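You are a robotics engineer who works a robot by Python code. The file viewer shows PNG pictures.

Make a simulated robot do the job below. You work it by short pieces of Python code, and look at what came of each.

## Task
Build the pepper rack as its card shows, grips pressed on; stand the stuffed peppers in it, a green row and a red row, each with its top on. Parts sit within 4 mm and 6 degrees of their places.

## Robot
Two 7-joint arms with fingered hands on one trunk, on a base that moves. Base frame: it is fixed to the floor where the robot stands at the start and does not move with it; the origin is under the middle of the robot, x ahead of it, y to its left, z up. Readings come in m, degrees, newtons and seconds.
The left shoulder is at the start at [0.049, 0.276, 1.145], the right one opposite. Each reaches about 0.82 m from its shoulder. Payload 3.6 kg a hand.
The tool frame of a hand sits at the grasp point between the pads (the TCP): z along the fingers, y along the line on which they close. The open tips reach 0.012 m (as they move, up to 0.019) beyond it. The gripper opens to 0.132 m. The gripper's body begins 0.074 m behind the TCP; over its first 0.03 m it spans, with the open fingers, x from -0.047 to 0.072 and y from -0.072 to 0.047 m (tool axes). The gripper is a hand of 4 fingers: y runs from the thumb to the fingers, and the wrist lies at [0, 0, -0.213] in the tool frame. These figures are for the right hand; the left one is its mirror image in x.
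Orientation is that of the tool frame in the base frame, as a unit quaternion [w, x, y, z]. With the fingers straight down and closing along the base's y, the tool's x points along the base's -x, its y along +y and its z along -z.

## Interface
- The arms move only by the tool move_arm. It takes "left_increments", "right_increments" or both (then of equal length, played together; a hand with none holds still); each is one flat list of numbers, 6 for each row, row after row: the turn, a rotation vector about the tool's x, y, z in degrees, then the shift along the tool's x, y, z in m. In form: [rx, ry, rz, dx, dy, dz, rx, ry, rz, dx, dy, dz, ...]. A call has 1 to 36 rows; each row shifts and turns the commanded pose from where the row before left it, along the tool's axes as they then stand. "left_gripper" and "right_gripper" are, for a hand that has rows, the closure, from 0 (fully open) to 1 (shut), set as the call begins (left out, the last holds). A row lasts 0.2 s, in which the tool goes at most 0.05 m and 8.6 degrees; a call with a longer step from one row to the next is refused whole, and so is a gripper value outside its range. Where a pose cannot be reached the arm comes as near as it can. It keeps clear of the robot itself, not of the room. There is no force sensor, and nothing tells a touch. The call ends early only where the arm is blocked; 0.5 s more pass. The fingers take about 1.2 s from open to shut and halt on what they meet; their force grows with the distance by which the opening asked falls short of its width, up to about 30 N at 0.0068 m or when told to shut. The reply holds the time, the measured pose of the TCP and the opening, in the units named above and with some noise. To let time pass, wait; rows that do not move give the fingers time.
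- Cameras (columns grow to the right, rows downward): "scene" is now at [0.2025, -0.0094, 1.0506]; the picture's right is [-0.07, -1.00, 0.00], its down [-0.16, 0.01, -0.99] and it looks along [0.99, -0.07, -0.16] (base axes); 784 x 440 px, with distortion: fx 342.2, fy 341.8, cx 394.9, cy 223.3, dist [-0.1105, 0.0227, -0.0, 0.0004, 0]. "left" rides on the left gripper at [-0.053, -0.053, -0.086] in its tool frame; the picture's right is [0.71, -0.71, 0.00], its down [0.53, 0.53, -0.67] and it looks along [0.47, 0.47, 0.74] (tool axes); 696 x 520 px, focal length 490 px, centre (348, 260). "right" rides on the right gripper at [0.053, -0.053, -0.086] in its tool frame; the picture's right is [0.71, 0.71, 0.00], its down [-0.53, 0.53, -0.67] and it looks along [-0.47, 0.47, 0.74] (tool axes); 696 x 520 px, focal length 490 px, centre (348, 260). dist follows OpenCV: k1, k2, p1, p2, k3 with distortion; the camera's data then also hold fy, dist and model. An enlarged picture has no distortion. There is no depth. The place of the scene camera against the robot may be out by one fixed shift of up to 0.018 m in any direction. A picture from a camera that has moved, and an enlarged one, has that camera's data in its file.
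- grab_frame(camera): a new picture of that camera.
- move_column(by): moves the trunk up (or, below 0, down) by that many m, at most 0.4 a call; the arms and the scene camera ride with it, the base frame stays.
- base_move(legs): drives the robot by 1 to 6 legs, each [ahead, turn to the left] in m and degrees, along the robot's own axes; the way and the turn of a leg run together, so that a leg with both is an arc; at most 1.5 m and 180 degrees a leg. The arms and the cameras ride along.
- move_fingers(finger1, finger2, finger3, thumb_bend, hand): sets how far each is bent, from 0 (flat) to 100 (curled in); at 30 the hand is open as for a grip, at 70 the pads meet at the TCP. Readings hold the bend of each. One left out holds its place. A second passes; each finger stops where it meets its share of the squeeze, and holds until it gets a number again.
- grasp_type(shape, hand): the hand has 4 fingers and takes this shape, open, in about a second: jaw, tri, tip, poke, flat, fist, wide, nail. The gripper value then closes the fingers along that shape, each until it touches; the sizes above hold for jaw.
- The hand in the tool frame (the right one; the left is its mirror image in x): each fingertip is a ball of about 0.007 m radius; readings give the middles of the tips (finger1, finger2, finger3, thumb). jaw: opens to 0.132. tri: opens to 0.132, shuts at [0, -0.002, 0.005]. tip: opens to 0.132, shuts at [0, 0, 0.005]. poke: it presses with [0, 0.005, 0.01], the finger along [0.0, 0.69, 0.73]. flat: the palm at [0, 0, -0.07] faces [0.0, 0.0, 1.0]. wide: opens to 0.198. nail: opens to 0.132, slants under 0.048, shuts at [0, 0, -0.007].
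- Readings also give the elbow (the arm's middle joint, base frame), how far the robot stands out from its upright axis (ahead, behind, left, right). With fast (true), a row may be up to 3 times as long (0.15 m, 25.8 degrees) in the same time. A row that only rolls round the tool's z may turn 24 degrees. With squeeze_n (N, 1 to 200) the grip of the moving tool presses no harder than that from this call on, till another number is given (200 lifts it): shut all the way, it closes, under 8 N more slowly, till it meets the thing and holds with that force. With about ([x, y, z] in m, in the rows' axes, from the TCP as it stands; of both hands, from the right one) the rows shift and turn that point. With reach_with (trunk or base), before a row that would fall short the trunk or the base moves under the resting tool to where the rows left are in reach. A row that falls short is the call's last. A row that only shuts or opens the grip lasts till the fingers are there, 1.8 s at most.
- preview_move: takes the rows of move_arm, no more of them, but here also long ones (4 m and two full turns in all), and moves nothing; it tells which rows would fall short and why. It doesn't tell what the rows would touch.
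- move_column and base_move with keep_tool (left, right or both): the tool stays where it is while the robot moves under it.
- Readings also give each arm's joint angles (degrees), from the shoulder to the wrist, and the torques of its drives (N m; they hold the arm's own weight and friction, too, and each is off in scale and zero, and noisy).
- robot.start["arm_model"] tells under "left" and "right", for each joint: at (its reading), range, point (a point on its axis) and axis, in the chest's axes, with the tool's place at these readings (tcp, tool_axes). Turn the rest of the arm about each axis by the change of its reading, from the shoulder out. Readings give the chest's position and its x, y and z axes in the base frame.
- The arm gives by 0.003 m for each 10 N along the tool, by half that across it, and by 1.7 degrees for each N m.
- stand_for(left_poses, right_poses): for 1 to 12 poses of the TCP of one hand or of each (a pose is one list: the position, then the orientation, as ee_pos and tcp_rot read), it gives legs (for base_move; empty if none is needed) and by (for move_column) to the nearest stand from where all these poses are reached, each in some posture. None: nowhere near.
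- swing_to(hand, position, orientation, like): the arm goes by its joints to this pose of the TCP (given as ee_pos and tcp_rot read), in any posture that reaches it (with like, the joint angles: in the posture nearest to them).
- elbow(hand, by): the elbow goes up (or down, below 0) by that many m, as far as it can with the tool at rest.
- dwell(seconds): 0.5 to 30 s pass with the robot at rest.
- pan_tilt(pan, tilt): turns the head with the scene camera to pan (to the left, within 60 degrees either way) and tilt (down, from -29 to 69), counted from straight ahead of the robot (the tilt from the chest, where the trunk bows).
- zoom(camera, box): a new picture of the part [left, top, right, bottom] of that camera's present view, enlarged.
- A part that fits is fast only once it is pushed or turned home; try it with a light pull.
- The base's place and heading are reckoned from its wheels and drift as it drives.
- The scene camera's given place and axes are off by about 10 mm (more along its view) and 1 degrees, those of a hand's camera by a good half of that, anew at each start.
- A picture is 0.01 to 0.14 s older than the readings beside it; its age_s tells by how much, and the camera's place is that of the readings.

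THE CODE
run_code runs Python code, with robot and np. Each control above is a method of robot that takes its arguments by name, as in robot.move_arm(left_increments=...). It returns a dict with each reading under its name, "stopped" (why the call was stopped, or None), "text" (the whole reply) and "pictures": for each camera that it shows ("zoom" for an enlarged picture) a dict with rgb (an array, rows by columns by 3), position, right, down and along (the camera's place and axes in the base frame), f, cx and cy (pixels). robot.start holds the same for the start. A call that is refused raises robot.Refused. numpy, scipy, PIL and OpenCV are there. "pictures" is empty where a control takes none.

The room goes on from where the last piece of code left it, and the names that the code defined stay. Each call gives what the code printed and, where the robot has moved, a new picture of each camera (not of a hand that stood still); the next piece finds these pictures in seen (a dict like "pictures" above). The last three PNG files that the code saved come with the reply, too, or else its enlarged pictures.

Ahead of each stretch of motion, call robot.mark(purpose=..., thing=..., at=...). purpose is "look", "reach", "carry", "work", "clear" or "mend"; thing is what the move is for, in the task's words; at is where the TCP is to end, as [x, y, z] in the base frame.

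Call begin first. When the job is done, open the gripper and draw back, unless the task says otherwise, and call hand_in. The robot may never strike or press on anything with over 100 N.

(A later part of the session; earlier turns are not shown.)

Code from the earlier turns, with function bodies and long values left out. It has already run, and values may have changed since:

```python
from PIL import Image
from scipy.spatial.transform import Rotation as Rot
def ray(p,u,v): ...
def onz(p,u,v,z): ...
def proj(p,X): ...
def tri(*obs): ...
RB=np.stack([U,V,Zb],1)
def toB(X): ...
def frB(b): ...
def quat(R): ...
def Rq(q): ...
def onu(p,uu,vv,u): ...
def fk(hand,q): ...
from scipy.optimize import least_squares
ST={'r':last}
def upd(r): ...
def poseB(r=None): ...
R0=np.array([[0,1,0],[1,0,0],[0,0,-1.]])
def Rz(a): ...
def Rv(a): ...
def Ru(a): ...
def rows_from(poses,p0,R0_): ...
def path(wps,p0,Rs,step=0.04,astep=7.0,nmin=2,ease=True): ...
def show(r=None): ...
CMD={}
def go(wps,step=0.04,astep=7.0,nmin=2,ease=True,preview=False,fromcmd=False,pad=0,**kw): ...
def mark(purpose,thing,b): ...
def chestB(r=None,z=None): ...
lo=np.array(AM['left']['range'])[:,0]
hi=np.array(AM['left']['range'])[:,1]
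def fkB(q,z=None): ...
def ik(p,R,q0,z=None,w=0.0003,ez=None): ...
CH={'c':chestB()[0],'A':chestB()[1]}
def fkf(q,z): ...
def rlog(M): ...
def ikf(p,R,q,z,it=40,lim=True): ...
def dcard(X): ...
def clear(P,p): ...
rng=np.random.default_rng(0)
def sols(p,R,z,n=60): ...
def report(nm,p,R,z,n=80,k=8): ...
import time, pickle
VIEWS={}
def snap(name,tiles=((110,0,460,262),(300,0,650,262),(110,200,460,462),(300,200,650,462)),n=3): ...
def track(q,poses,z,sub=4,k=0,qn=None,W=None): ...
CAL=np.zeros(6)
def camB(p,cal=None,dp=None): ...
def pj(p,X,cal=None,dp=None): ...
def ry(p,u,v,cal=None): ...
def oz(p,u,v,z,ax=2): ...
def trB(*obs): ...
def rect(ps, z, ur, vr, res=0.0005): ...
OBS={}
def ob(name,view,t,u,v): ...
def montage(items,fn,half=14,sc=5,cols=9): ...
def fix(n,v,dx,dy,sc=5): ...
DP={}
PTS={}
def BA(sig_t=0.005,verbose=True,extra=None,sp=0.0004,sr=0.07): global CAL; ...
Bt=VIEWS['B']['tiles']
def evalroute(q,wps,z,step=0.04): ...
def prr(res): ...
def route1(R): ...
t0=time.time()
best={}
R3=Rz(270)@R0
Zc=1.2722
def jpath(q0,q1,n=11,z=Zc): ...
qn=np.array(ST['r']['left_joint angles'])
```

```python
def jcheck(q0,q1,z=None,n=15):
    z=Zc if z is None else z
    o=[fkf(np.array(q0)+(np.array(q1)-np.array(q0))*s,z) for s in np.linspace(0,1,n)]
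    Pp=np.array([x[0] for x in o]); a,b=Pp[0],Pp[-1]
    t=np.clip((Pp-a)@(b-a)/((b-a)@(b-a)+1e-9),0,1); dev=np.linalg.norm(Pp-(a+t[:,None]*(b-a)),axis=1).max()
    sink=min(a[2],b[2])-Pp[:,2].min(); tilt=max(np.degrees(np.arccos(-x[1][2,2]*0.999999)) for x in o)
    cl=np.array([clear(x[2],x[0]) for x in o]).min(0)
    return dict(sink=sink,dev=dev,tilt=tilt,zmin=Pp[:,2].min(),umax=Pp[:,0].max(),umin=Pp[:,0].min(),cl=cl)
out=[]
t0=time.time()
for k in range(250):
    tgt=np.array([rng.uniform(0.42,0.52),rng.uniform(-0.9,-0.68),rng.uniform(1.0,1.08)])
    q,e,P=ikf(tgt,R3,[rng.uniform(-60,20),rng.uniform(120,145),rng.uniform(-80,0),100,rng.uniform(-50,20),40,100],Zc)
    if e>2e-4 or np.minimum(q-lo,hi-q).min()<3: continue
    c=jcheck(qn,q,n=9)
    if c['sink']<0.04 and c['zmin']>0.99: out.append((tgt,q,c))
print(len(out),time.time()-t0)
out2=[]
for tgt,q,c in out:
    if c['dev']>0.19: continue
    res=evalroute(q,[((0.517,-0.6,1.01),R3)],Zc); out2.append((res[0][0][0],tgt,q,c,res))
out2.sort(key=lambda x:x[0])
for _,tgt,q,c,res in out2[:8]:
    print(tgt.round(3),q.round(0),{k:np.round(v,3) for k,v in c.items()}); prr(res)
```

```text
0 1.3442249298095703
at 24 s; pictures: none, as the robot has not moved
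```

```python
from scipy.optimize import minimize
qe,e,P=ikf(np.array([0.505,-0.6,1.03]),R3,[-33,126,-84,93,41,42,49],Zc); print(qe.round(1))
def pen(c): return 3000*max(0,c['sink']-0.03)+3000*max(0,1.0-c['zmin'])+2000*max(0,c['dev']-0.14)+3000*max(0,c['umax']-0.52)+3000*np.maximum(0,0.035-c['cl']).sum()+3000*max(0,0.3-c['umin'])+0.7*c['tilt']
def cost(qm):
    if (qm<lo+4).any() or (qm>hi-4).any(): return 1e4+np.maximum(0,np.maximum(lo+4-qm,qm-hi+4)).sum()
    return pen(jcheck(qn,qm,n=7))+pen(jcheck(qm,qe,n=7))+0.3*(np.linalg.norm(qm-qn)+np.linalg.norm(qe-qm))
t0=time.time()
for x0 in ([-40,120,20,110,-80,70,-60],[-45,130,-10,115,-40,55,0]):
    s=minimize(cost,x0,method='Powell',options=dict(maxfev=1500,xtol=0.5,ftol=1e-3)); qm=s.x
    print(qm.round(0),s.fun,time.time()-t0); print(jcheck(qn,qm)); print(jcheck(qm,qe)); jpath(qn,qm,5); jpath(qm,qe,5)
```

```text
[-32.3 129.7 -86.   96.7  43.1  43.1  46.9]
[-32. 126.   3.  83. -66.  61. -34.] 112.76162221238975 2.430234670639038
{'sink': np.float64(0.02659260216896331), 'dev': np.float64(0.08072936451437063), 'tilt': np.float64(15.61901263737337), 'zmin': np.float64(1.0511981704012219), 'umax': np.float64(0.48429324213159525), 'umin': np.float64(0.3869177467235846), 'cl': array([0.0566, 0.0935, 0.0489])}
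{'sink': np.float64(0.0298117699993512), 'dev': np.float64(0.08363356402342344), 'tilt': np.float64(17.19740375156914), 'zmin': np.float64(1.0001888394667675), 'umax': np.float64(0.5049991654873602), 'umin': np.float64(0.45109518605491217), 'cl': array([0.1064, 0.0348, 0.0425])}
0.0 tcp [ 0.4   -0.757  1.078] z [-0. -0. -1.] elb [ 0.31 -0.49  1.21] wr [ 0.4  -0.76  1.29] [0.057 0.155 0.184]
0.25 tcp [ 0.389 -0.851  1.059] z [-0.1   0.01 -0.99] elb [ 0.36 -0.57  1.25] wr [ 0.41 -0.85  1.27] [0.075 0.144 0.204]
0.5 tcp [ 0.39  -0.919  1.051] z [-0.1   0.04 -0.99] elb [ 0.38 -0.64  1.3 ] wr [ 0.41 -0.93  1.26] [0.09  0.144 0.172]
0.75 tcp [ 0.422 -0.972  1.066] z [ 0.03  0.04 -1.  ] elb [ 0.37 -0.71  1.37] wr [ 0.42 -0.98  1.28] [0.102 0.135 0.108]
1.0 tcp [ 0.484 -1.021  1.129] z [ 0.27 -0.03 -0.96] elb [ 0.33 -0.76  1.43] wr [ 0.43 -1.02  1.33] [0.106 0.094 0.049]
0.0 tcp [ 0.484 -1.021  1.129] z [ 0.27 -0.03 -0.96] elb [ 0.33 -0.76  1.43] wr [ 0.43 -1.02  1.33] [0.106 0.094 0.049]
0.25 tcp [ 0.461 -0.913  1.045] z [-0.06  0.13 -0.99] elb [ 0.34 -0.76  1.43] wr [ 0.47 -0.94  1.26] [0.106 0.081 0.051]
0.5 tcp [ 0.451 -0.815  1.008] z [-0.27  0.1  -0.96] elb [ 0.34 -0.75  1.43] wr [ 0.51 -0.84  1.21] [0.106 0.047 0.051]
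0.75 tcp [ 0.468 -0.718  1.001] z [-0.24 -0.01 -0.97] elb [ 0.34 -0.74  1.43] wr [ 0.52 -0.72  1.21] [0.106 0.035 0.048]
1.0 tcp [ 0.505 -0.6    1.03 ] z [ 0.  0. -1.] elb [ 0.34 -0.73  1.44] wr [ 0.51 -0.6   1.24] [0.106 0.05  0.043]
[-36. 133.  -3.  98. -55.  56. -28.] 111.89165414341396 4.586877822875977
{'sink': np.float64(0.03011101108940717), 'dev': np.float64(0.07500992046273884), 'tilt': np.float64(13.0725543085201), 'zmin': np.float64(1.0301692066386483), 'umax': np.float64(0.40017457030829173), 'umin': np.float64(0.3296600663121826), 'cl': array([0.0566, 0.1548, 0.0436])}
{'sink': np.float64(0.030215476941092723), 'dev': np.float64(0.053383947865965786), 'tilt': np.float64(20.075763791614346), 'zmin': np.float64(0.999785132525026), 'umax': np.float64(0.5049991654873603), 'umin': np.float64(0.39695822328572594), 'cl': array([0.1064, 0.0452, 0.0425])}
0.0 tcp [ 0.4   -0.757  1.078] z [-0. -0. -1.] elb [ 0.31 -0.49  1.21] wr [ 0.4  -0.76  1.29] [0.057 0.155 0.184]
0.25 tcp [ 0.36  -0.853  1.056] z [-0.14  0.03 -0.99] elb [ 0.36 -0.57  1.26] wr [ 0.39 -0.86  1.27] [0.078 0.166 0.209]
0.5 tcp [ 0.331 -0.906  1.037] z [-0.18  0.13 -0.98] elb [ 0.38 -0.65  1.32] wr [ 0.37 -0.93  1.24] [0.094 0.174 0.159]
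0.75 tcp [ 0.342 -0.938  1.031] z [-0.1   0.19 -0.98] elb [ 0.36 -0.73  1.38] wr [ 0.36 -0.98  1.24] [0.104 0.191 0.092]
1.0 tcp [ 0.397 -0.97   1.06 ] z [ 0.11  0.15 -0.98] elb [ 0.31 -0.78  1.45] wr [ 0.37 -1.    1.27] [0.107 0.167 0.044]
0.0 tcp [ 0.397 -0.97   1.06 ] z [ 0.11  0.15 -0.98] elb [ 0.31 -0.78  1.45] wr [ 0.37 -1.    1.27] [0.107 0.167 0.044]
0.25 tcp [ 0.402 -0.871  1.019] z [-0.17  0.23 -0.96] elb [ 0.32 -0.77  1.44] wr [ 0.44 -0.92  1.22] [0.107 0.116 0.044]
0.5 tcp [ 0.418 -0.789  1.002] z [-0.32  0.13 -0.94] elb [ 0.33 -0.76  1.44] wr [ 0.49 -0.82  1.2 ] [0.107 0.07  0.045]
0.75 tcp [ 0.455 -0.706  1.002] z [-0.25  0.   -0.97] elb [ 0.33 -0.74  1.44] wr [ 0.51 -0.71  1.21] [0.107 0.047 0.044]
1.0 tcp [ 0.505 -0.6    1.03 ] z [ 0.  0. -1.] elb [ 0.34 -0.73  1.44] wr [ 0.51 -0.6   1.24] [0.106 0.05  0.043]
at 24 s; pictures: none, as the robot has not moved
```

```python
def swing(p,R,like):
    r=robot.swing_to(hand='left',position=[float(x) for x in frB(p)],orientation=quat(RB@R),like=[float(x) for x in like]); upd(r)
    CMD['p'],CMD['R']=np.array(p,float),R; show(r); pp,RR=poseB(r)
    print('  err',(pp-CMD['p']).round(4),Rot.from_matrix(RR@R.T).as_rotvec(degrees=True).round(2),'dq',(np.array(r['left_joint angles'])-like).round(1))
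    extra=[l for l in r['text'].split('\n') if not any(l.startswith(k) for k in ('clock','left_','right_','trunk travel','robot x','stands out','chest','head pan'))]
    if extra: print('  TEXT',extra)
    return r
def show(r=None):
    r=r or ST['r']; p,R=poseB(r)
    print('t',r['clock'],'stopped',r['stopped'],'| tcp',p,'rot vs R3',Rot.from_matrix(R@R3.T).as_rotvec(degrees=True).round(2),'open',r['left_opening'],r['left_shape'])
    print('  q',r['left_joint angles'],'elbow',toB(r['left_elbow']),'chest',toB(r['chest position']),'bend',r['left_bend'])
    print('  tips',np.array(r['left_fingertips']).tolist(),'tau',r['left_joint torques'])
pm,Rm,_,_=fkf(qm,Zc)
mark('reach','first end plate of the rack',(0.505,-0.6,1.03))
r=swing(pm,Rm,qm)
v=snap('C')
```

```text
t 26.9 stopped None | tcp [ 0.3972 -0.9706  1.0599] rot vs R3 [ -5.58 -14.19 155.35] open 0.1318 jaw
  q [-35.1, 132.0, -3.1, 97.4, -55.7, 57.4, -28.0] elbow [ 0.3165 -0.7775  1.4456] chest [-0.2119 -0.6839  1.2711] bend [30.0, 30.0, 30.0, 30.0]
  tips [[-0.0734, 0.0004, 0.0049], [-0.0005, 0.0732, 0.0049], [0.0729, 0.0003, 0.0048], [0.0009, -0.0736, 0.0054]] tau [8.05, 6.81, 3.21, -2.89, -0.01, 0.04, -0.02]
  err [ 0.0002 -0.001  -0.0004] [0.24 0.1  0.02] dq [ 1.1 -1.3  0.3 -0.2 -1.2  1.6  0.2]
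C cam pos sd [0. 0. 0.] keys 4 4
at 27 s; pictures: scene, left, 063_zoom.png, 064_zoom.png, 065_zoom.png
```

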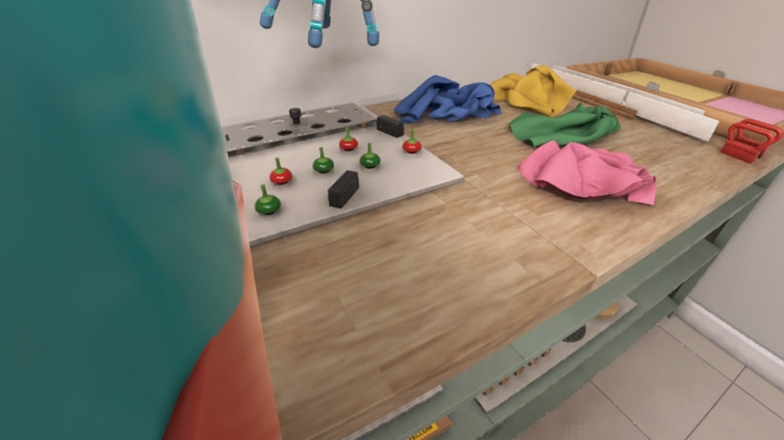

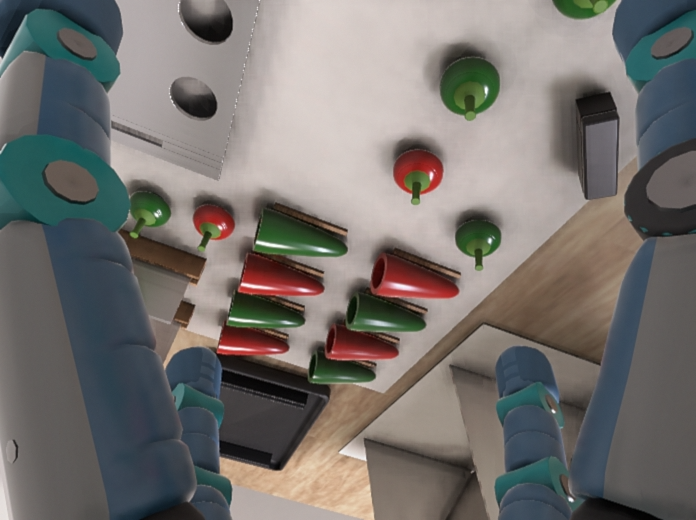

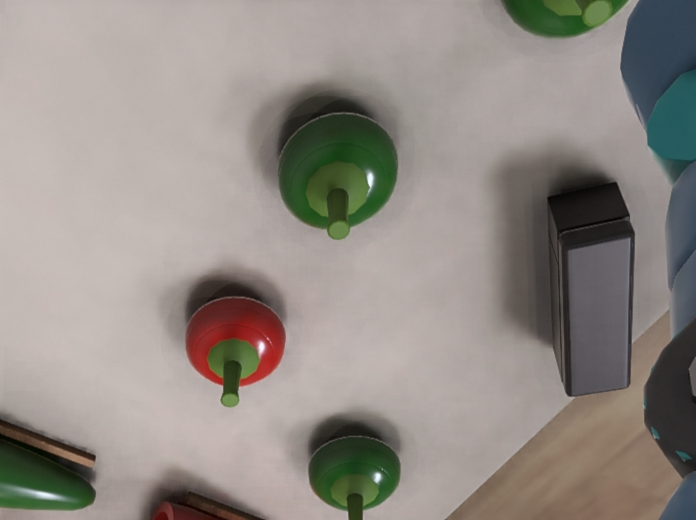

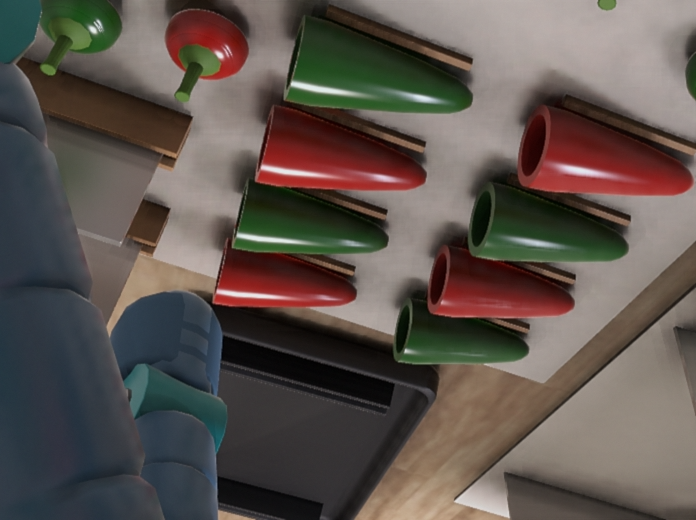

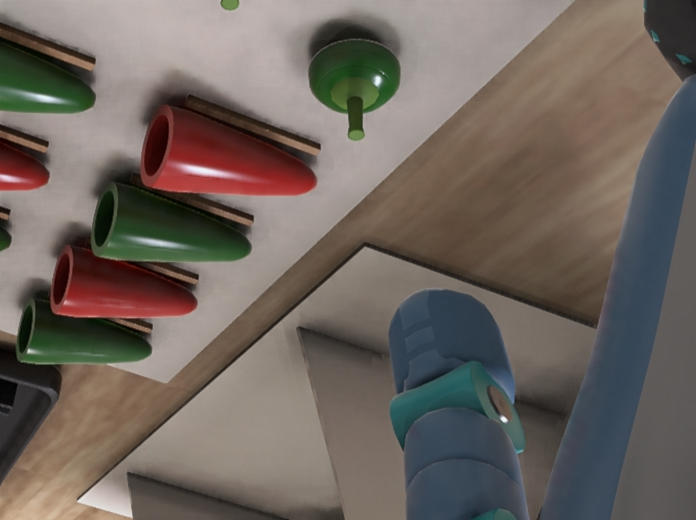

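```python
print(jcheck(ST['r']['left_joint angles'],qe))
r=swing((0.505,-0.6,1.03),R3,qe)
v=snap('D')
```

```text
{'sink': np.float64(0.0314432759985106), 'dev': np.float64(0.05776267693304392), 'tilt': np.float64(21.0179536835985), 'zmin': np.float64(0.9985573334676081), 'umax': np.float64(0.5049991654873603), 'umin': np.float64(0.39845554616173057), 'cl': array([0.1064, 0.0453, 0.0425])}
t 29.9 stopped None | tcp [ 0.5055 -0.5998  1.0296] rot vs R3 [0.  0.  0.2] open 0.1318 jaw
  q [-31.8, 129.8, -86.9, 96.2, 42.9, 44.1, 47.1] elbow [ 0.3334 -0.7306  1.4375] chest [-0.2112 -0.6841  1.2686] bend [30.0, 30.0, 30.0, 30.0]
  tips [[-0.0734, 0.0004, 0.0049], [-0.0005, 0.0732, 0.0049], [0.0729, 0.0003, 0.0048], [0.0009, -0.0736, 0.0054]] tau [-0.41, 10.35, -2.51, -3.12, 0.08, -0.03, 0.1]
  err [ 0.0005  0.0002 -0.0004] [0.  0.  0.2] dq [ 0.5  0.1 -0.9 -0.5 -0.2  1.   0.2]
D cam pos sd [0. 0. 0.] keys 4 4
at 30 s; pictures: scene, left, 072_zoom.png, 073_zoom.png, 074_zoom.png
```

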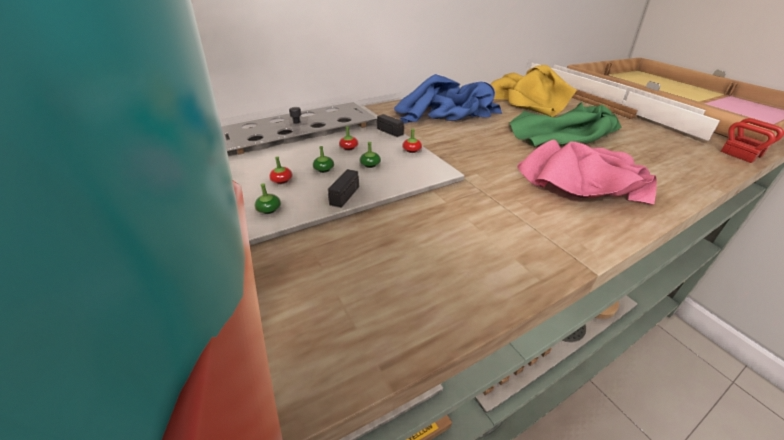

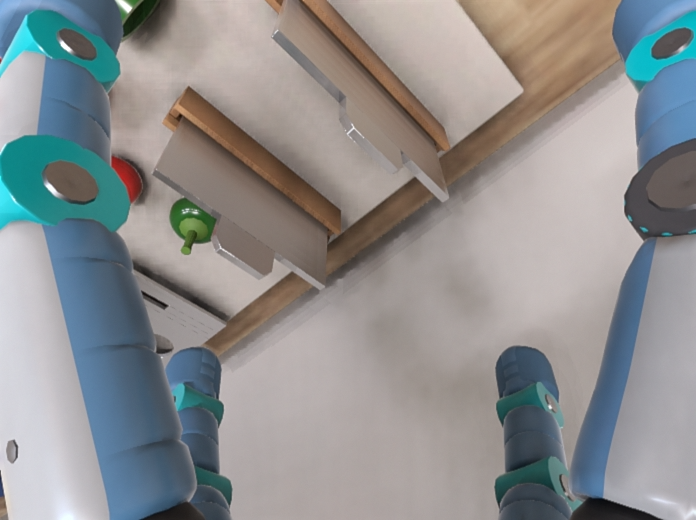

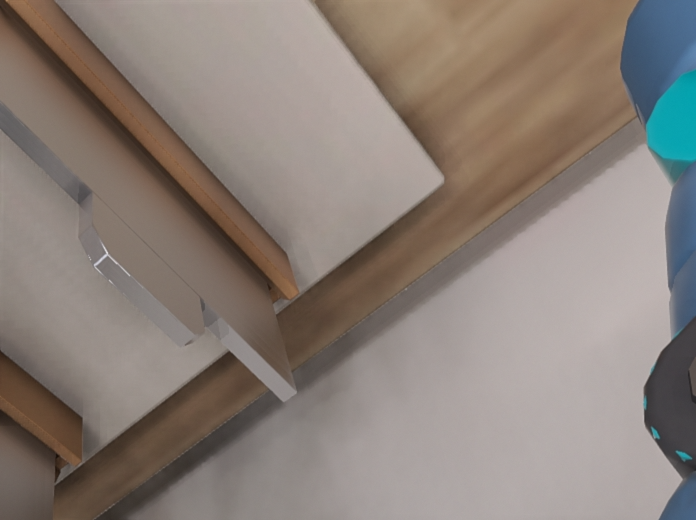

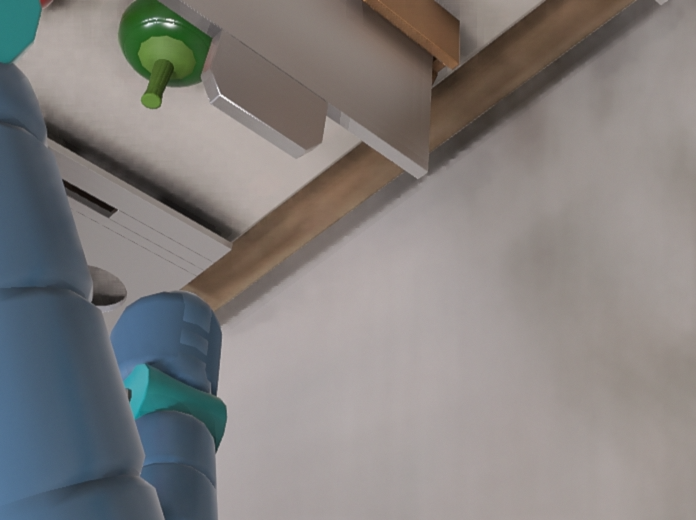

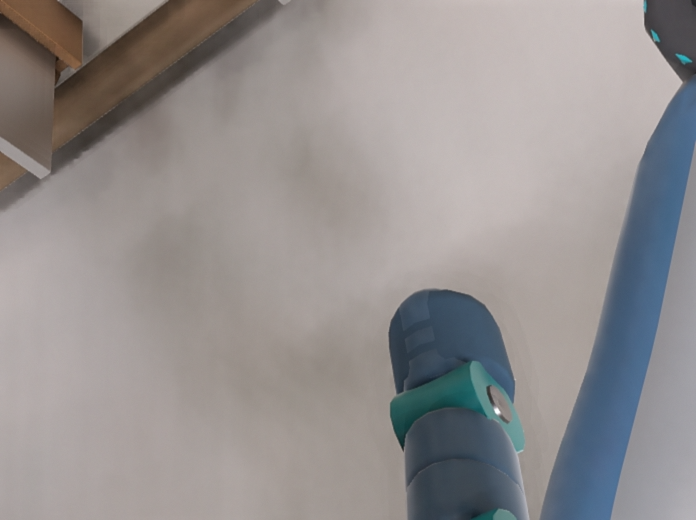

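```python
def besttile(view,X,m=16):
    bst=None
    for i,p in enumerate(VIEWS[view]['tiles']):
        uv=pj(p,X); h,w=p['rgb'].shape[:2]; d=min(uv[0],uv[1],w-uv[0],h-uv[1])
        if d>m and (bst is None or (p['f'],d)>bst[0]): bst=((p['f'],d),i,uv)
    if bst is None: return None,pj(VIEWS[view]['full'],X)
    return bst[1],bst[2]
def predict(view,names):
    for n in names:
        t,uv=besttile(view,PTS[n]); ob(n,view,t,*uv)
predict('C',['gD','rD','rC','gC','gB','tpc','s2f','h4'])
predict('D',['gD','p1f','p2f','p1b','p2b'])
montage([(n+' '+v,*OBS[n][v]) for v in 'CD' for n in OBS if v in OBS[n]],'m.png',half=35,sc=4,cols=5)
```

```text
at 30 s; pictures: m.png
```

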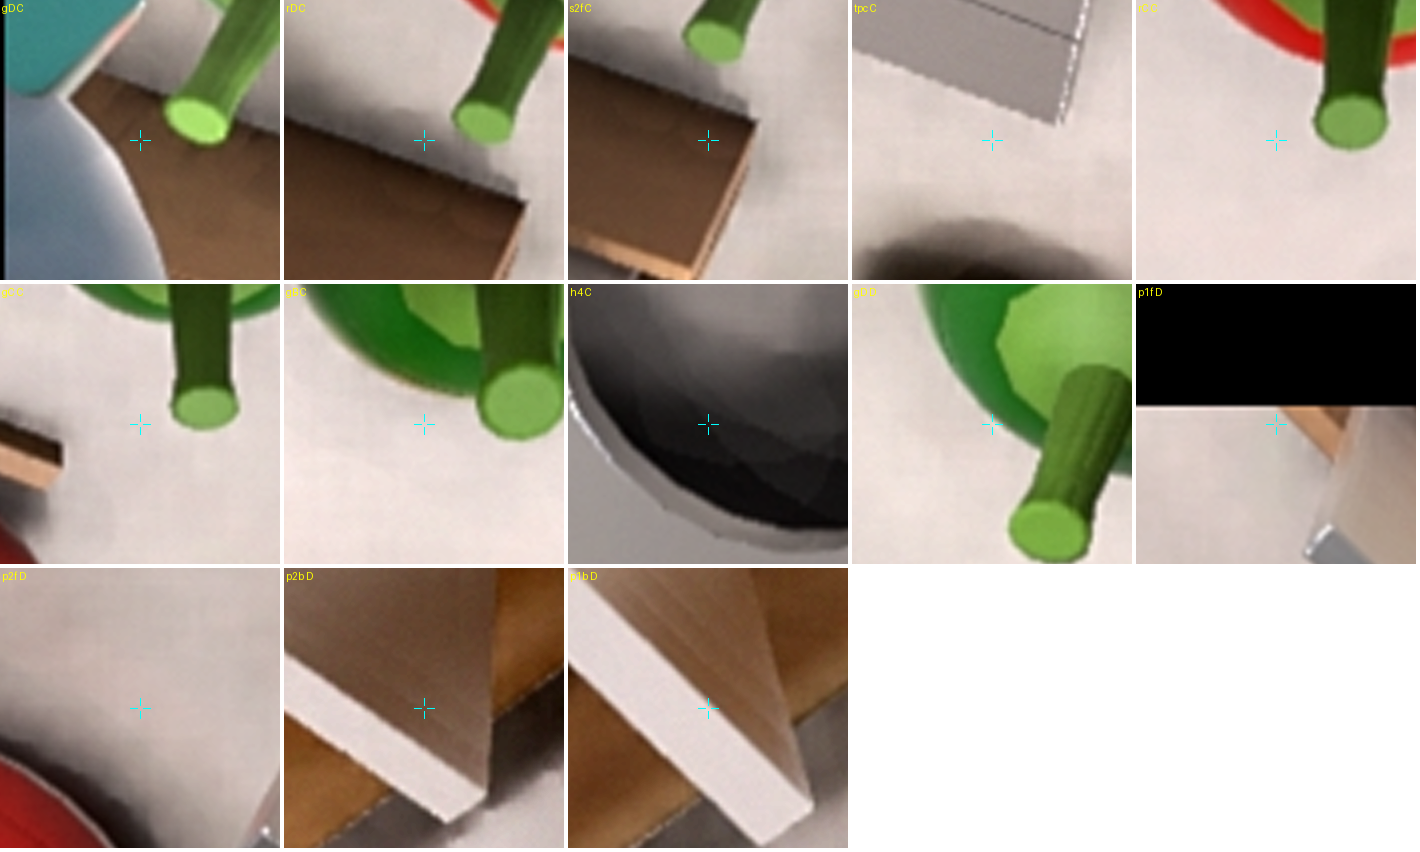

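```python
for a in [('gD','C',57,-20),('rD','C',59,-17),('s2f','C',49,-19),('tpc','C',69,-14),('rC','C',75,-18),('gC','C',64,-16),('gB','C',97,-22),('gD','D',58,107),('p1f','D',28,131),('p2b','D',23,116),('p1b','D',54,138)]: fix(*a,sc=4)
del OBS['h4']['C'], OBS['p2f']['D']
BA(sig_t=0.006)
```

```text
cal rot [-0.174  0.418  0.168] +- [0.09 0.11 0.17] shift [-0.0048  0.0008 -0.0079] +- [0.0008 0.0028 0.0031] cost 10.952200455933344
A [ 0.01 -0.07 -0.02] [ 0.0004  0.0001 -0.0001]
B [-0.01  0.01  0.01] [-0.     -0.0001 -0.    ]
C [ 0.02 -0.01  0.04] [-0.0001 -0.0001  0.0001]
D [-0.01  0.01  0.01] [-0.0001  0.     -0.    ]
L [ 0.01  0.09 -0.04] [-0.0002  0.     -0.    ]
gD [ 0.5131 -0.7417  0.9119] {'L': [-0.0, -0.2], 'A': [0.1, -0.5], 'B': [0.2, 0.1], 'C': [0.0, 0.2], 'D': [0.1, 0.4]}
rD [ 0.4628 -0.7531  0.9119] {'L': [0.1, -0.1], 'A': [0.0, -0.2], 'B': [-0.2, 0.2], 'C': [0.1, 0.1]}
s2f [ 0.4629 -0.6922  0.8741] {'L': [0.4, -0.0], 'A': [-0.5, -0.4], 'B': [-0.4, 0.2], 'C': [0.2, 0.3]}
s1f [ 0.4636 -0.6117  0.8738] {'L': [0.1, 0.0], 'A': [-0.5, 0.1], 'B': [0.2, -0.1]}
s2b [ 0.5758 -0.6921  0.895 ] {'L': [-0.6, -0.2], 'A': [-0.2, 0.7], 'B': [0.8, -0.2]}
p1f [ 0.4694 -0.6072  0.9421] {'L': [-0.2, -0.1], 'A': [1.0, 0.0], 'B': [-0.6, 0.1], 'D': [-0.1, -0.3]}
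p2f [ 0.469  -0.6873  0.9423] {'L': [-0.2, 0.4], 'A': [0.2, -0.5], 'B': [0.1, -0.0]}
p2b [ 0.5685 -0.6878  0.9421] {'L': [-0.1, 0.1], 'A': [0.1, 0.1], 'B': [-0.0, -0.1], 'D': [-0.0, -0.1]}
p1b [ 0.5689 -0.6078  0.9421] {'L': [-0.3, -0.2], 'B': [0.1, 0.4], 'D': [-0.1, -0.1]}
tpc [ 0.4655 -0.8034  0.8884] {'L': [0.4, 0.3], 'A': [0.5, -0.1], 'B': [-0.1, -0.4], 'C': [-0.6, -0.2]}
rC [ 0.3429 -0.87    0.9119] {'L': [0.2, -0.0], 'A': [-0.1, 0.2], 'C': [0.1, -0.1]}
gC [ 0.2773 -0.8364  0.9119] {'L': [0.5, -0.0], 'A': [-0.4, 0.4], 'C': [0.3, -0.1]}
gB [ 0.3442 -0.9355  0.9117] {'L': [0.1, 0.0], 'A': [-0.0, 0.0], 'C': [0.0, -0.0]}
h2 [ 0.4858 -0.9782  0.8914] {'L': [-0.2, 0.1], 'A': [0.1, -0.1]}
h3 [ 0.4826 -0.9187  0.8962] {'L': [-0.2, -0.0], 'A': [0.2, 0.0]}
h4 [ 0.4863 -0.8641  0.8922] {'L': [-0.0, -0.1], 'A': [0.0, 0.0]}
h8 [ 0.5472 -0.8671  0.8969] {'L': [-0.1, 0.0], 'A': [0.0, -0.0]}
r7 [ 0.3642 -0.673   0.8746] {'L': [0.9, 0.0], 'A': [-0.7, 0.4], 'B': [-0.0, -0.2]}
at 30 s; pictures: none, as the robot has not moved
```

```python
from PIL import ImageDraw
def over(p,pts=(),circ=(),lines=(),fn='o.png',sc=1.0,gain=1.0):
    im=Image.fromarray(np.clip(p['rgb'].astype(float)*gain,0,255).astype(np.uint8)); 
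    if sc!=1: im=im.resize((int(im.width*sc),int(im.height*sc)),Image.BICUBIC)
    d=ImageDraw.Draw(im); c,Rc=camB(p)
    f=lambda X:(pj(p,X)+0.5)*sc-0.5
    for X in pts:
        u,v=f(X); d.line([u-4,v,u+4,v],fill=(0,255,255)); d.line([u,v-4,u,v+4],fill=(0,255,255))
    for X,r_ in circ:
        X=np.array(X); w=X-c; w/=np.linalg.norm(w); a=np.cross(w,[0,0,1.]); a/=np.linalg.norm(a); b=np.cross(w,a)
        t=np.linspace(0,2*np.pi,40)[:,None]; uv=f(X+r_*(np.cos(t)*a+np.sin(t)*b)); d.line([tuple(x) for x in uv],fill=(255,255,0))
    for Ln in lines:
        d.line([tuple(x) for x in f(np.array(Ln))],fill=(0,255,0))
    im.save(fn); return im
def tipsB(r=None):
    r=r or ST['r']; p,R=poseB(r); return p+np.array(r['left_fingertips'])@R.T
def zm(box): return robot.zoom(camera='left',box=list(box))['pictures']['zoom']
z1=zm((130,330,270,435)); z2=zm((455,330,595,435))
T=tipsB()
over(z1,circ=[(t,0.007) for t in T],pts=T,fn='o1.png');over(z2,circ=[(t,0.007) for t in T],pts=T,fn='o2.png')
p,R=poseB(); c,Rc=camB(z1); print('cam in tool',(c-p)@R, (toB(z1['position'])-p)@R)
```

```text
cam in tool [-0.0583 -0.0517 -0.0928] [-0.0517 -0.0517 -0.0864]
at 30 s; pictures: o1.png, o2.png
```

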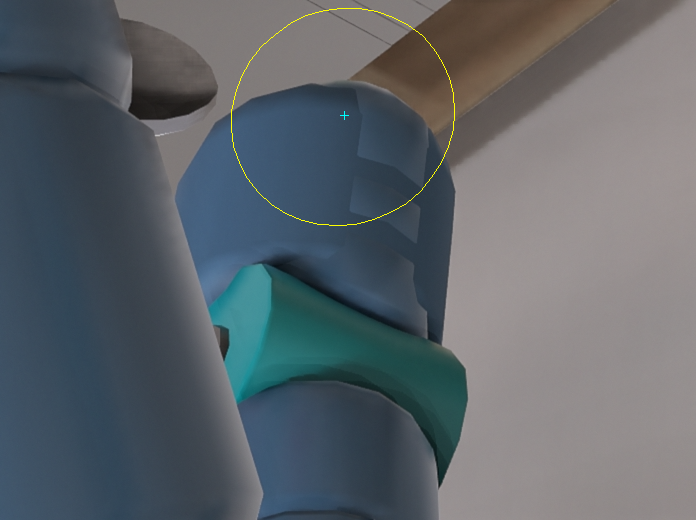

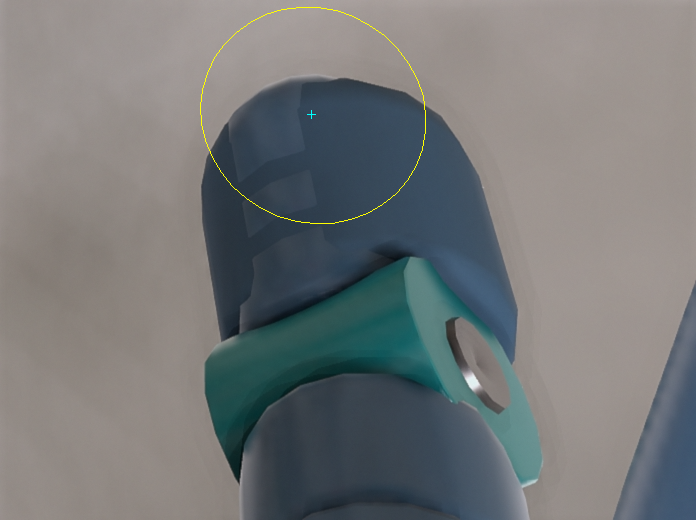

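```python
ZT=np.array([0,-0.669,0.743])
ZOFF=[-0.0005,0.0007]
def zprior(cal,X,dp): return np.array([(cal[3:]@ZT-ZOFF[0])/ZOFF[1]])
BA(sig_t=0.008,extra=zprior,verbose=False)
for n in ['p1f','p1b','p2f','p2b','s1f','tpc','gD']: print(n,PTS[n])
D_=VIEWS['D']['tiles']; zs=PTS['p1b'][2]
print(oz(D_[1],284.3,401.5,zs),oz(D_[1],297,392,zs),oz(D_[2],417.5,179,zs),oz(D_[2],427.5,171,zs))
z1=zm((250,0,480,210)); over(z1,pts=[PTS['p1f'],PTS['p1b']],fn='o1.png')
```

```text
cal rot [-0.196  0.407  0.184] +- [0.09 0.11 0.17] shift [-0.0043 -0.0031 -0.0037] +- [0.0007 0.0007 0.0007] cost 11.719732291566121
A [ 0.01 -0.07 -0.03] [ 0.0005  0.0002 -0.    ]
B [-0.   -0.01  0.01] [ 0.0001 -0.      0.    ]
C [ 0.   -0.01  0.06] [-0.0001 -0.0003  0.0001]
D [-0.    0.02  0.  ] [-0.0002  0.0001 -0.    ]
L [ 0.01  0.1  -0.04] [-0.0002  0.     -0.    ]
p1f [ 0.4695 -0.6067  0.9365]
p1b [ 0.5689 -0.6074  0.9365]
p2f [ 0.4689 -0.6869  0.9367]
p2b [ 0.5685 -0.6874  0.9365]
s1f [ 0.4636 -0.6112  0.8682]
tpc [ 0.4655 -0.803   0.8827]
gD [ 0.5131 -0.7413  0.9062]
[ 0.5694 -0.6074  0.9365] [ 0.5693 -0.6038  0.9365] [ 0.5689 -0.6875  0.9365] [ 0.5687 -0.6835  0.9365]
at 30 s; pictures: o1.png
```

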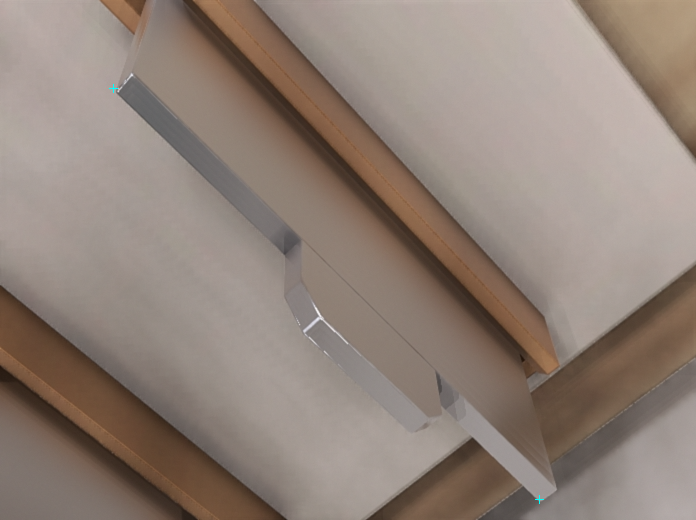

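```python
Rp=Rz(-0.35)@R3
mark('reach','first end plate of the rack',(0.5193,-0.6052,0.9315))
r=go([((0.5193,-0.6052,0.985),Rp),((0.5193,-0.6052,0.9315),Rp)],step=0.025,fromcmd=True,left_gripper=0.167)
```

```text
t 31.5 stopped None | tcp [ 0.52   -0.6051  0.9364] rot vs R3 [-0.    1.17 -0.5 ] open 0.106 jaw
  q [-31.9, 115.4, -76.6, 86.3, 33.6, 35.1, 55.5] elbow [ 0.3655 -0.6936  1.3763] chest [-0.2105 -0.6826  1.2689] bend [31.0, 37.0, 36.0, 39.0]
  tips [[-0.0722, 0.0002, 0.0022], [0.0002, 0.0611, 0.0061], [0.063, 0.0003, 0.0047], [-0.0007, -0.0615, 0.0048]] tau [0.16, 10.66, -1.21, -2.47, 0.22, -0.42, 0.02]
  err [0.0007 0.0001 0.0049] [ 0.    1.17 -0.15]
  TEXT ["left joints allow a turn about the tool's z of: [230.0, -120.0]"]
at 32 s; pictures: scene, left
```

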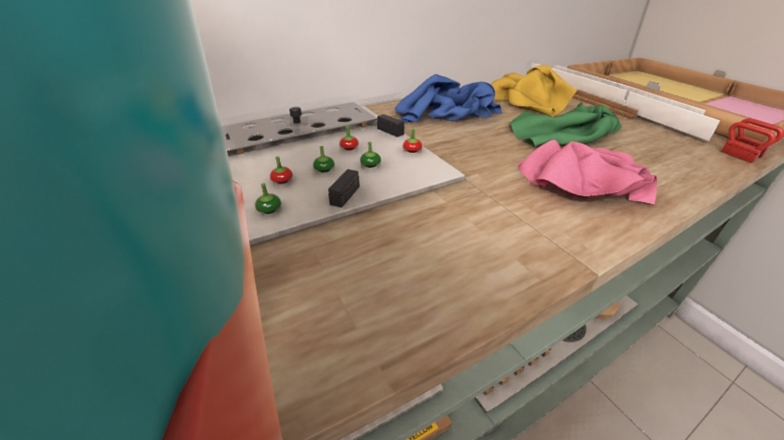

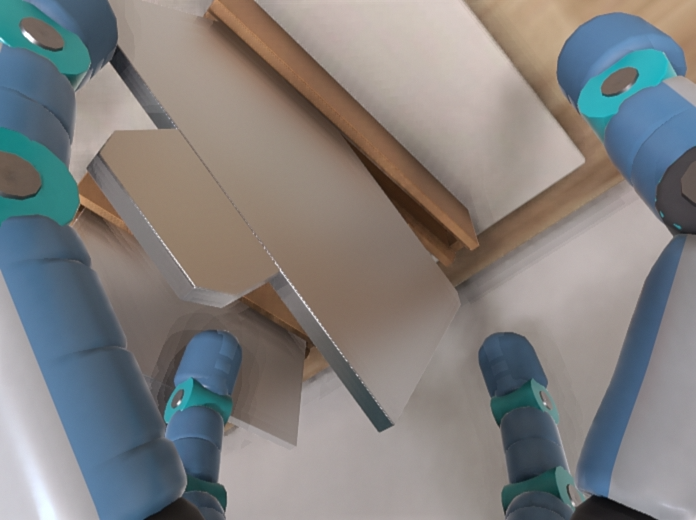

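```python
f=robot.grab_frame(camera='left')['pictures']['left']
for nm,uv in {'back shoulder':(394,425),'back bottom':(460,303),'back bottom2':(455,288),'tab base back':(280,272),'tab base front':(177,128),'front shoulder?':(118,45),'tab top back':(194,287),'tab top front':(99,152),'tab ch front':(114,131)}.items():
    print(nm,oz(f,*uv,-0.6035,ax=1))
print(tipsB())
print(ST['r']['text'])
z1=zm((0,0,260,195)); over(z1,circ=[(t,0.007) for t in tipsB()[:1]],pts=[PTS['p1f']],fn='o1.png')
z2=zm((180,0,520,330)); over(z2,fn='o2.png',pts=[PTS['p1f']])
```

```text
back shoulder [ 0.5263 -0.6035  0.9761]
back bottom [ 0.5615 -0.6035  0.9219]
back bottom2 [ 0.5605 -0.6035  0.9162]
tab base back [ 0.4967 -0.6035  0.9572]
tab base front [ 0.4693 -0.6035  0.9384]
front shoulder? [ 0.4532 -0.6035  0.9272]
tab top back [ 0.4822 -0.6035  0.9715]
tab top front [ 0.4615 -0.6035  0.9572]
tab ch front [ 0.4614 -0.6035  0.9506]
[[ 0.4478 -0.6047  0.9357]
 [ 0.5196 -0.6662  0.9303]
 [ 0.5829 -0.606   0.9304]
 [ 0.5198 -0.5436  0.9316]]
clock: 31.5
left_ee_pos: [1.1914, -0.1533, 0.9364]
left_tcp_rot: [0.002, 0.982, 0.19, -0.01]
left_opening: 0.106
left_shape: jaw
left_bend: [31.0, 37.0, 36.0, 39.0]
left_fingertips: [[-0.0722, 0.0002, 0.0022], [0.0002, 0.0611, 0.0061], [0.063, 0.0003, 0.0047], [-0.0007, -0.0615, 0.0048]]
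left_joint angles: [-31.9, 115.4, -76.6, 86.3, 33.6, 35.1, 55.5]
left_joint torques: [0.16, 10.66, -1.21, -2.47, 0.22, -0.42, 0.02]
left_elbow: [1.0822, -0.294, 1.3763]
right_ee_pos: [0.5337, -1.087, 1.2489]
right_tcp_rot: [0.0, 0.547, 0.837, 0.0]
right_opening: 0.1319
right_shape: jaw
right_bend: [30.0, 30.0, 30.0, 30.0]
right_fingertips: [[0.0721, 0.0001, 0.0049], [0.0003, 0.0719, 0.0047], [-0.0718, 0.0005, 0.0049], [0.0, -0.073, 0.0051]]
right_joint angles: [88.6, 47.6, -50.0, 72.2, 89.7, -115.3, -45.9]
right_joint torques: [14.38, 4.05, 4.97, -0.27, -0.01, 0.01, -0.17]
right_elbow: [0.3031, -0.9619, 1.3412]
left joints allow a turn about the tool's z of: [230.0, -120.0]
trunk travel left (down, up): [-0.548, 0.128]
robot x, y, heading: [0.5446, -0.5016, -66.3]
stands out: [0.61, 0.259, 0.81, 0.481]
chest position: [0.5455, -0.5033, 1.2689]
chest axes: [[0.4021, -0.9156, -0.0047], [0.9156, 0.4021, -0.0008], [0.0026, -0.004, 1.0]]
head pan, tilt: [60.1, 37.9]
at 32 s; pictures: o1.png, o2.png
```

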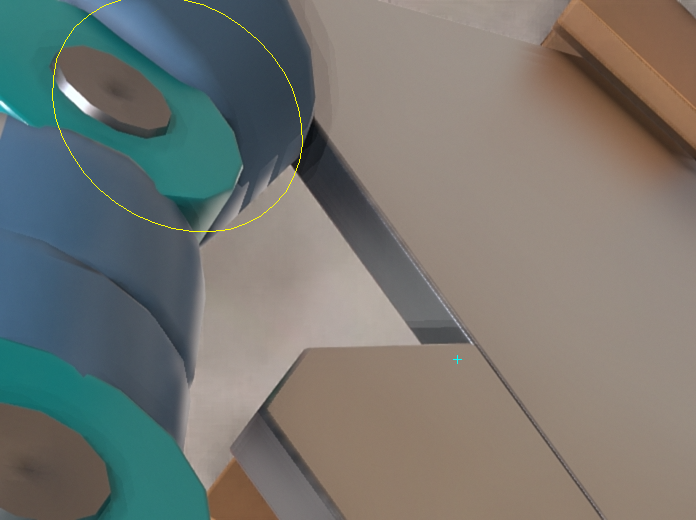

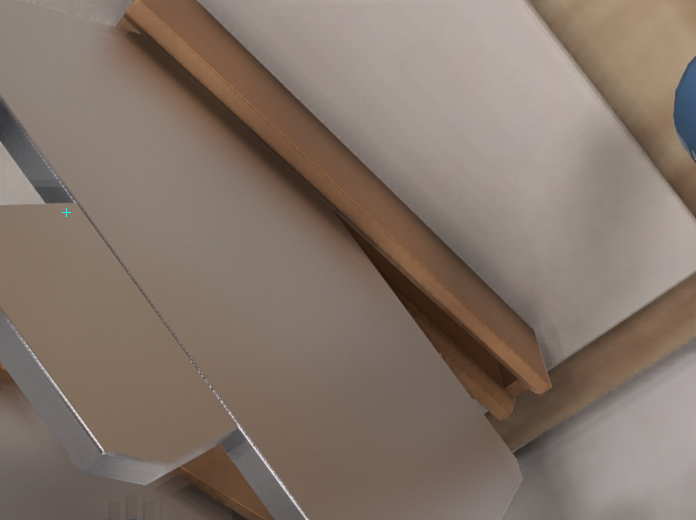

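```python
mark('mend','first end plate of the rack',(0.528,-0.6052,0.956))
r=go([((0.5205,-0.6052,0.938),Rp),((0.524,-0.6052,0.946),Rp),((0.528,-0.6052,0.956),Rp)],step=0.003,fromcmd=True)
```

```text
t 33.9 stopped None | tcp [ 0.5277 -0.6052  0.9568] rot vs R3 [-0.11  0.02 -0.39] open 0.1094 jaw
  q [-32.2, 117.9, -78.3, 86.9, 36.0, 37.0, 53.9] elbow [ 0.361  -0.7016  1.3864] chest [-0.212  -0.6842  1.2698] bend [37.0, 37.0, 37.0, 37.0]
  tips [[-0.0614, 0.0008, 0.0052], [-0.0004, 0.0622, 0.0052], [0.062, 0.0007, 0.0055], [-0.0007, -0.0615, 0.0048]] tau [-1.15, 11.76, -1.8, -2.98, -0.01, -0.05, 0.11]
  err [-0.0003  0.      0.0008] [-0.11  0.02 -0.04]
  TEXT ["left joints allow a turn about the tool's z of: [230.0, -120.0]"]
at 34 s; pictures: scene, left
```

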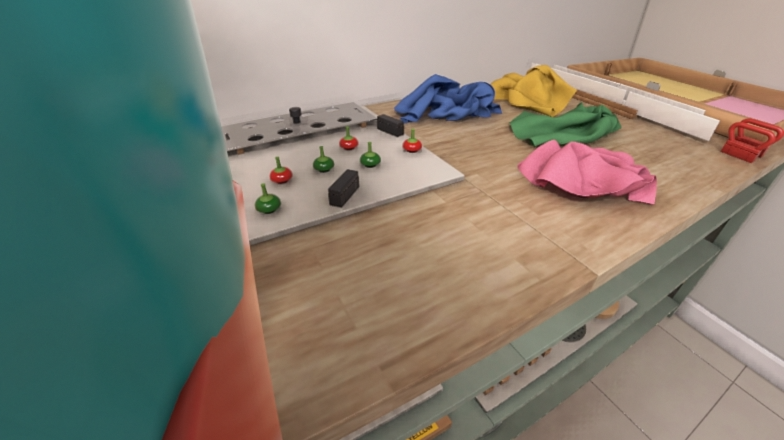

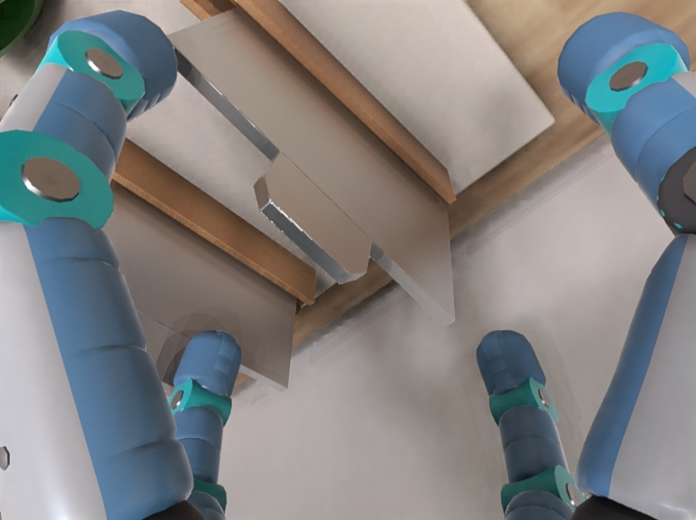

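```python
f=robot.grab_frame(camera='left')['pictures']['left']
T=tipsB()
over(f,circ=[(t,0.007) for t in T]+[(t,0.009) for t in T],pts=list(T)+[PTS['p1f'],PTS['p1b'],PTS['p2b']],fn='o1.png',sc=2)
print(oz(f,454,321,-0.6035,ax=1),oz(f,277,151,-0.6035,ax=1),oz(f,372,242,-0.6035,ax=1))
print(oz(f,454,321,0.9365),oz(f,277,151,0.9365),oz(f,372,242,0.9365))
```

```text
[ 0.5651 -0.6035  0.9516] [ 0.4985 -0.6035  0.9378] [ 0.5315 -0.6035  0.9446]
[ 0.581  -0.6124  0.9365] [ 0.4989 -0.6042  0.9365] [ 0.5367 -0.6079  0.9365]
at 34 s; pictures: o1.png
```

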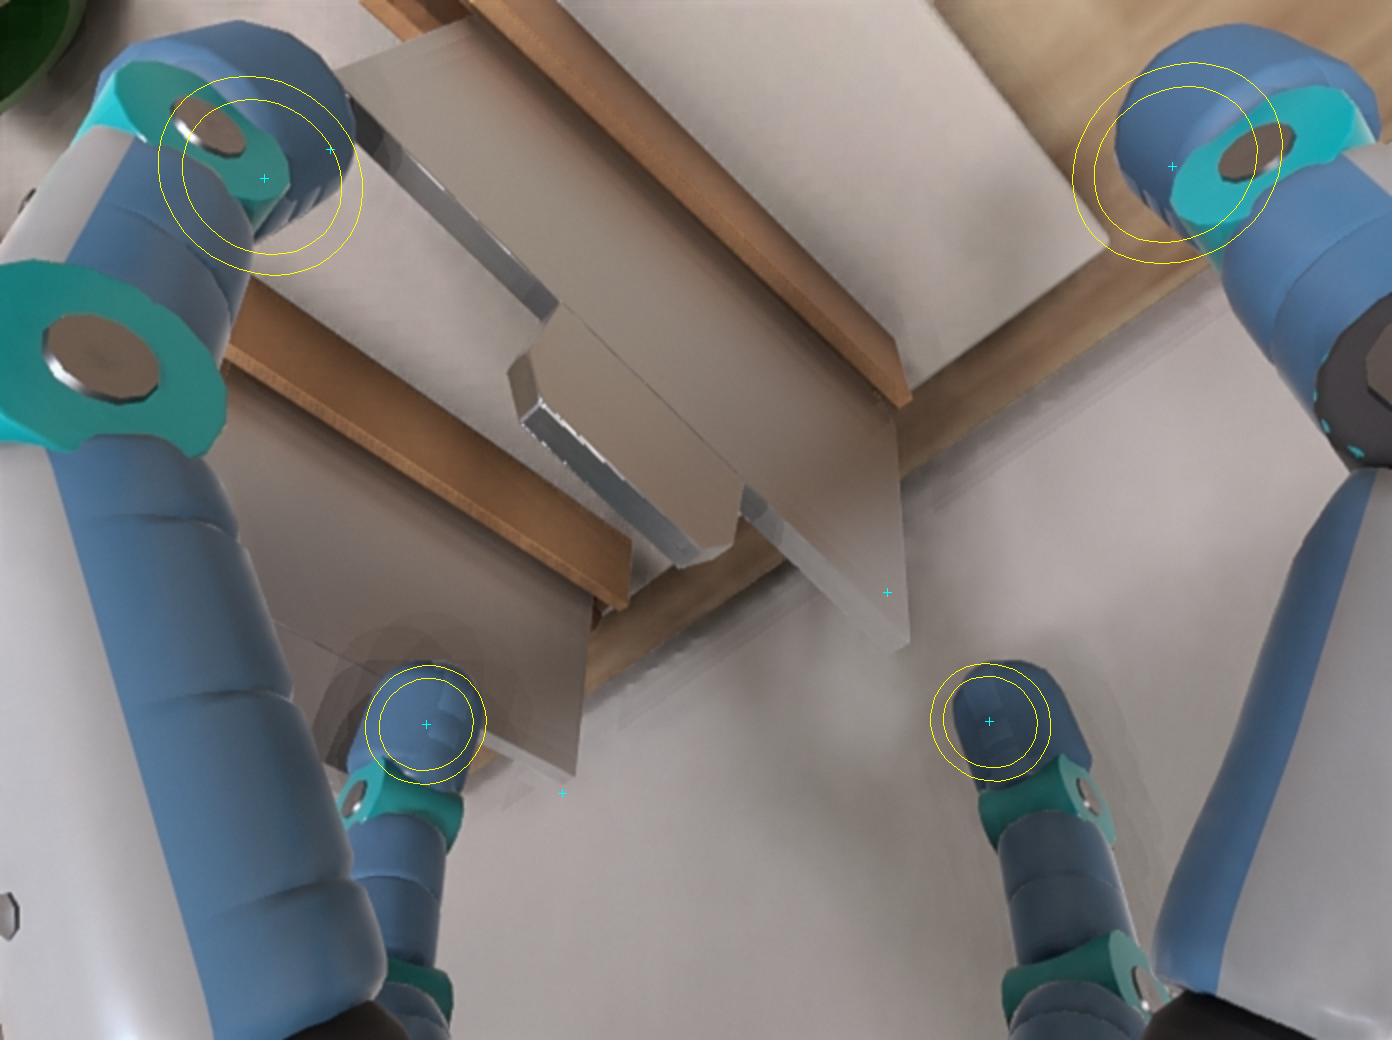

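```python
tl=11.7
Rt=Rz(-0.35)@Rv(-tl)@R3; up=-Rt[:,2]; ctop=np.array([0.5143,-0.6048,0.943])
print(up)
mark('mend','first end plate of the rack',ctop-0.005*up)
r=go([(ctop+0.022*up,Rt)],step=0.008,astep=4,fromcmd=True)
r=upd(robot.move_fingers(finger1=31,finger3=31,finger2=55,thumb_bend=55,hand='left')); show()
f=robot.grab_frame(camera='left')['pictures']['left']
T=tipsB(); ex=Rt[:,0]
def plate_outline(ct,ex,up,n):
    pts=[(-.05,-.0645),(-.05,0),(-.0165,0),(-.0165,.0145),(-.0125,.02),(.0125,.02),(.0165,.0145),(.0165,0),(.05,0),(.05,-.0645),(-.05,-.0645)]
    return [np.array([ct+a*ex+b*up+s*0.002*n for a,b in pts]) for s in (-1,1)]
over(f,circ=[(t,0.007) for t in T],lines=plate_outline(ctop,ex,up,Rt[:,1]),fn='o1.png',sc=2)
```

```text
[-0.2028  0.0012  0.9792]
t 35.2 stopped None | tcp [ 0.5098 -0.6059  0.9663] rot vs R3 [ -0.09 -11.69  -0.25] open 0.1094 jaw
  q [-20.1, 124.1, -89.9, 104.1, 68.0, 22.3, 20.1] elbow [ 0.3476 -0.705   1.421 ] chest [-0.2122 -0.6843  1.2698] bend [37.0, 37.0, 37.0, 37.0]
  tips [[-0.0622, 0.0002, 0.0049], [-0.0004, 0.0622, 0.0052], [0.062, 0.0007, 0.0055], [-0.0007, -0.0615, 0.0048]] tau [-0.1, 11.43, -2.01, -2.56, 0.14, -0.13, 0.02]
  err [-0.0001 -0.0011  0.0018] [-0.06  0.01  0.09]
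  TEXT ["left joints allow a turn about the tool's z of: [300.0, -150.0]"]
t 36.0 stopped None | tcp [ 0.51   -0.6059  0.9661] rot vs R3 [ -0.09 -11.69  -0.25] open 0.0627 fingers
  q [-20.2, 124.1, -89.9, 104.0, 67.9, 22.4, 20.2] elbow [ 0.3472 -0.7039  1.418 ] chest [-0.2121 -0.6842  1.2698] bend [31.0, 55.0, 31.0, 55.0]
  tips [[-0.0709, 0.0, 0.0058], [0.0, 0.0309, 0.0058], [0.0696, -0.0002, 0.0055], [0.0001, -0.0308, 0.0043]] tau [-0.69, 11.7, -1.93, -2.37, 0.13, -0.18, 0.07]
at 36 s; pictures: scene, left, o1.png
```

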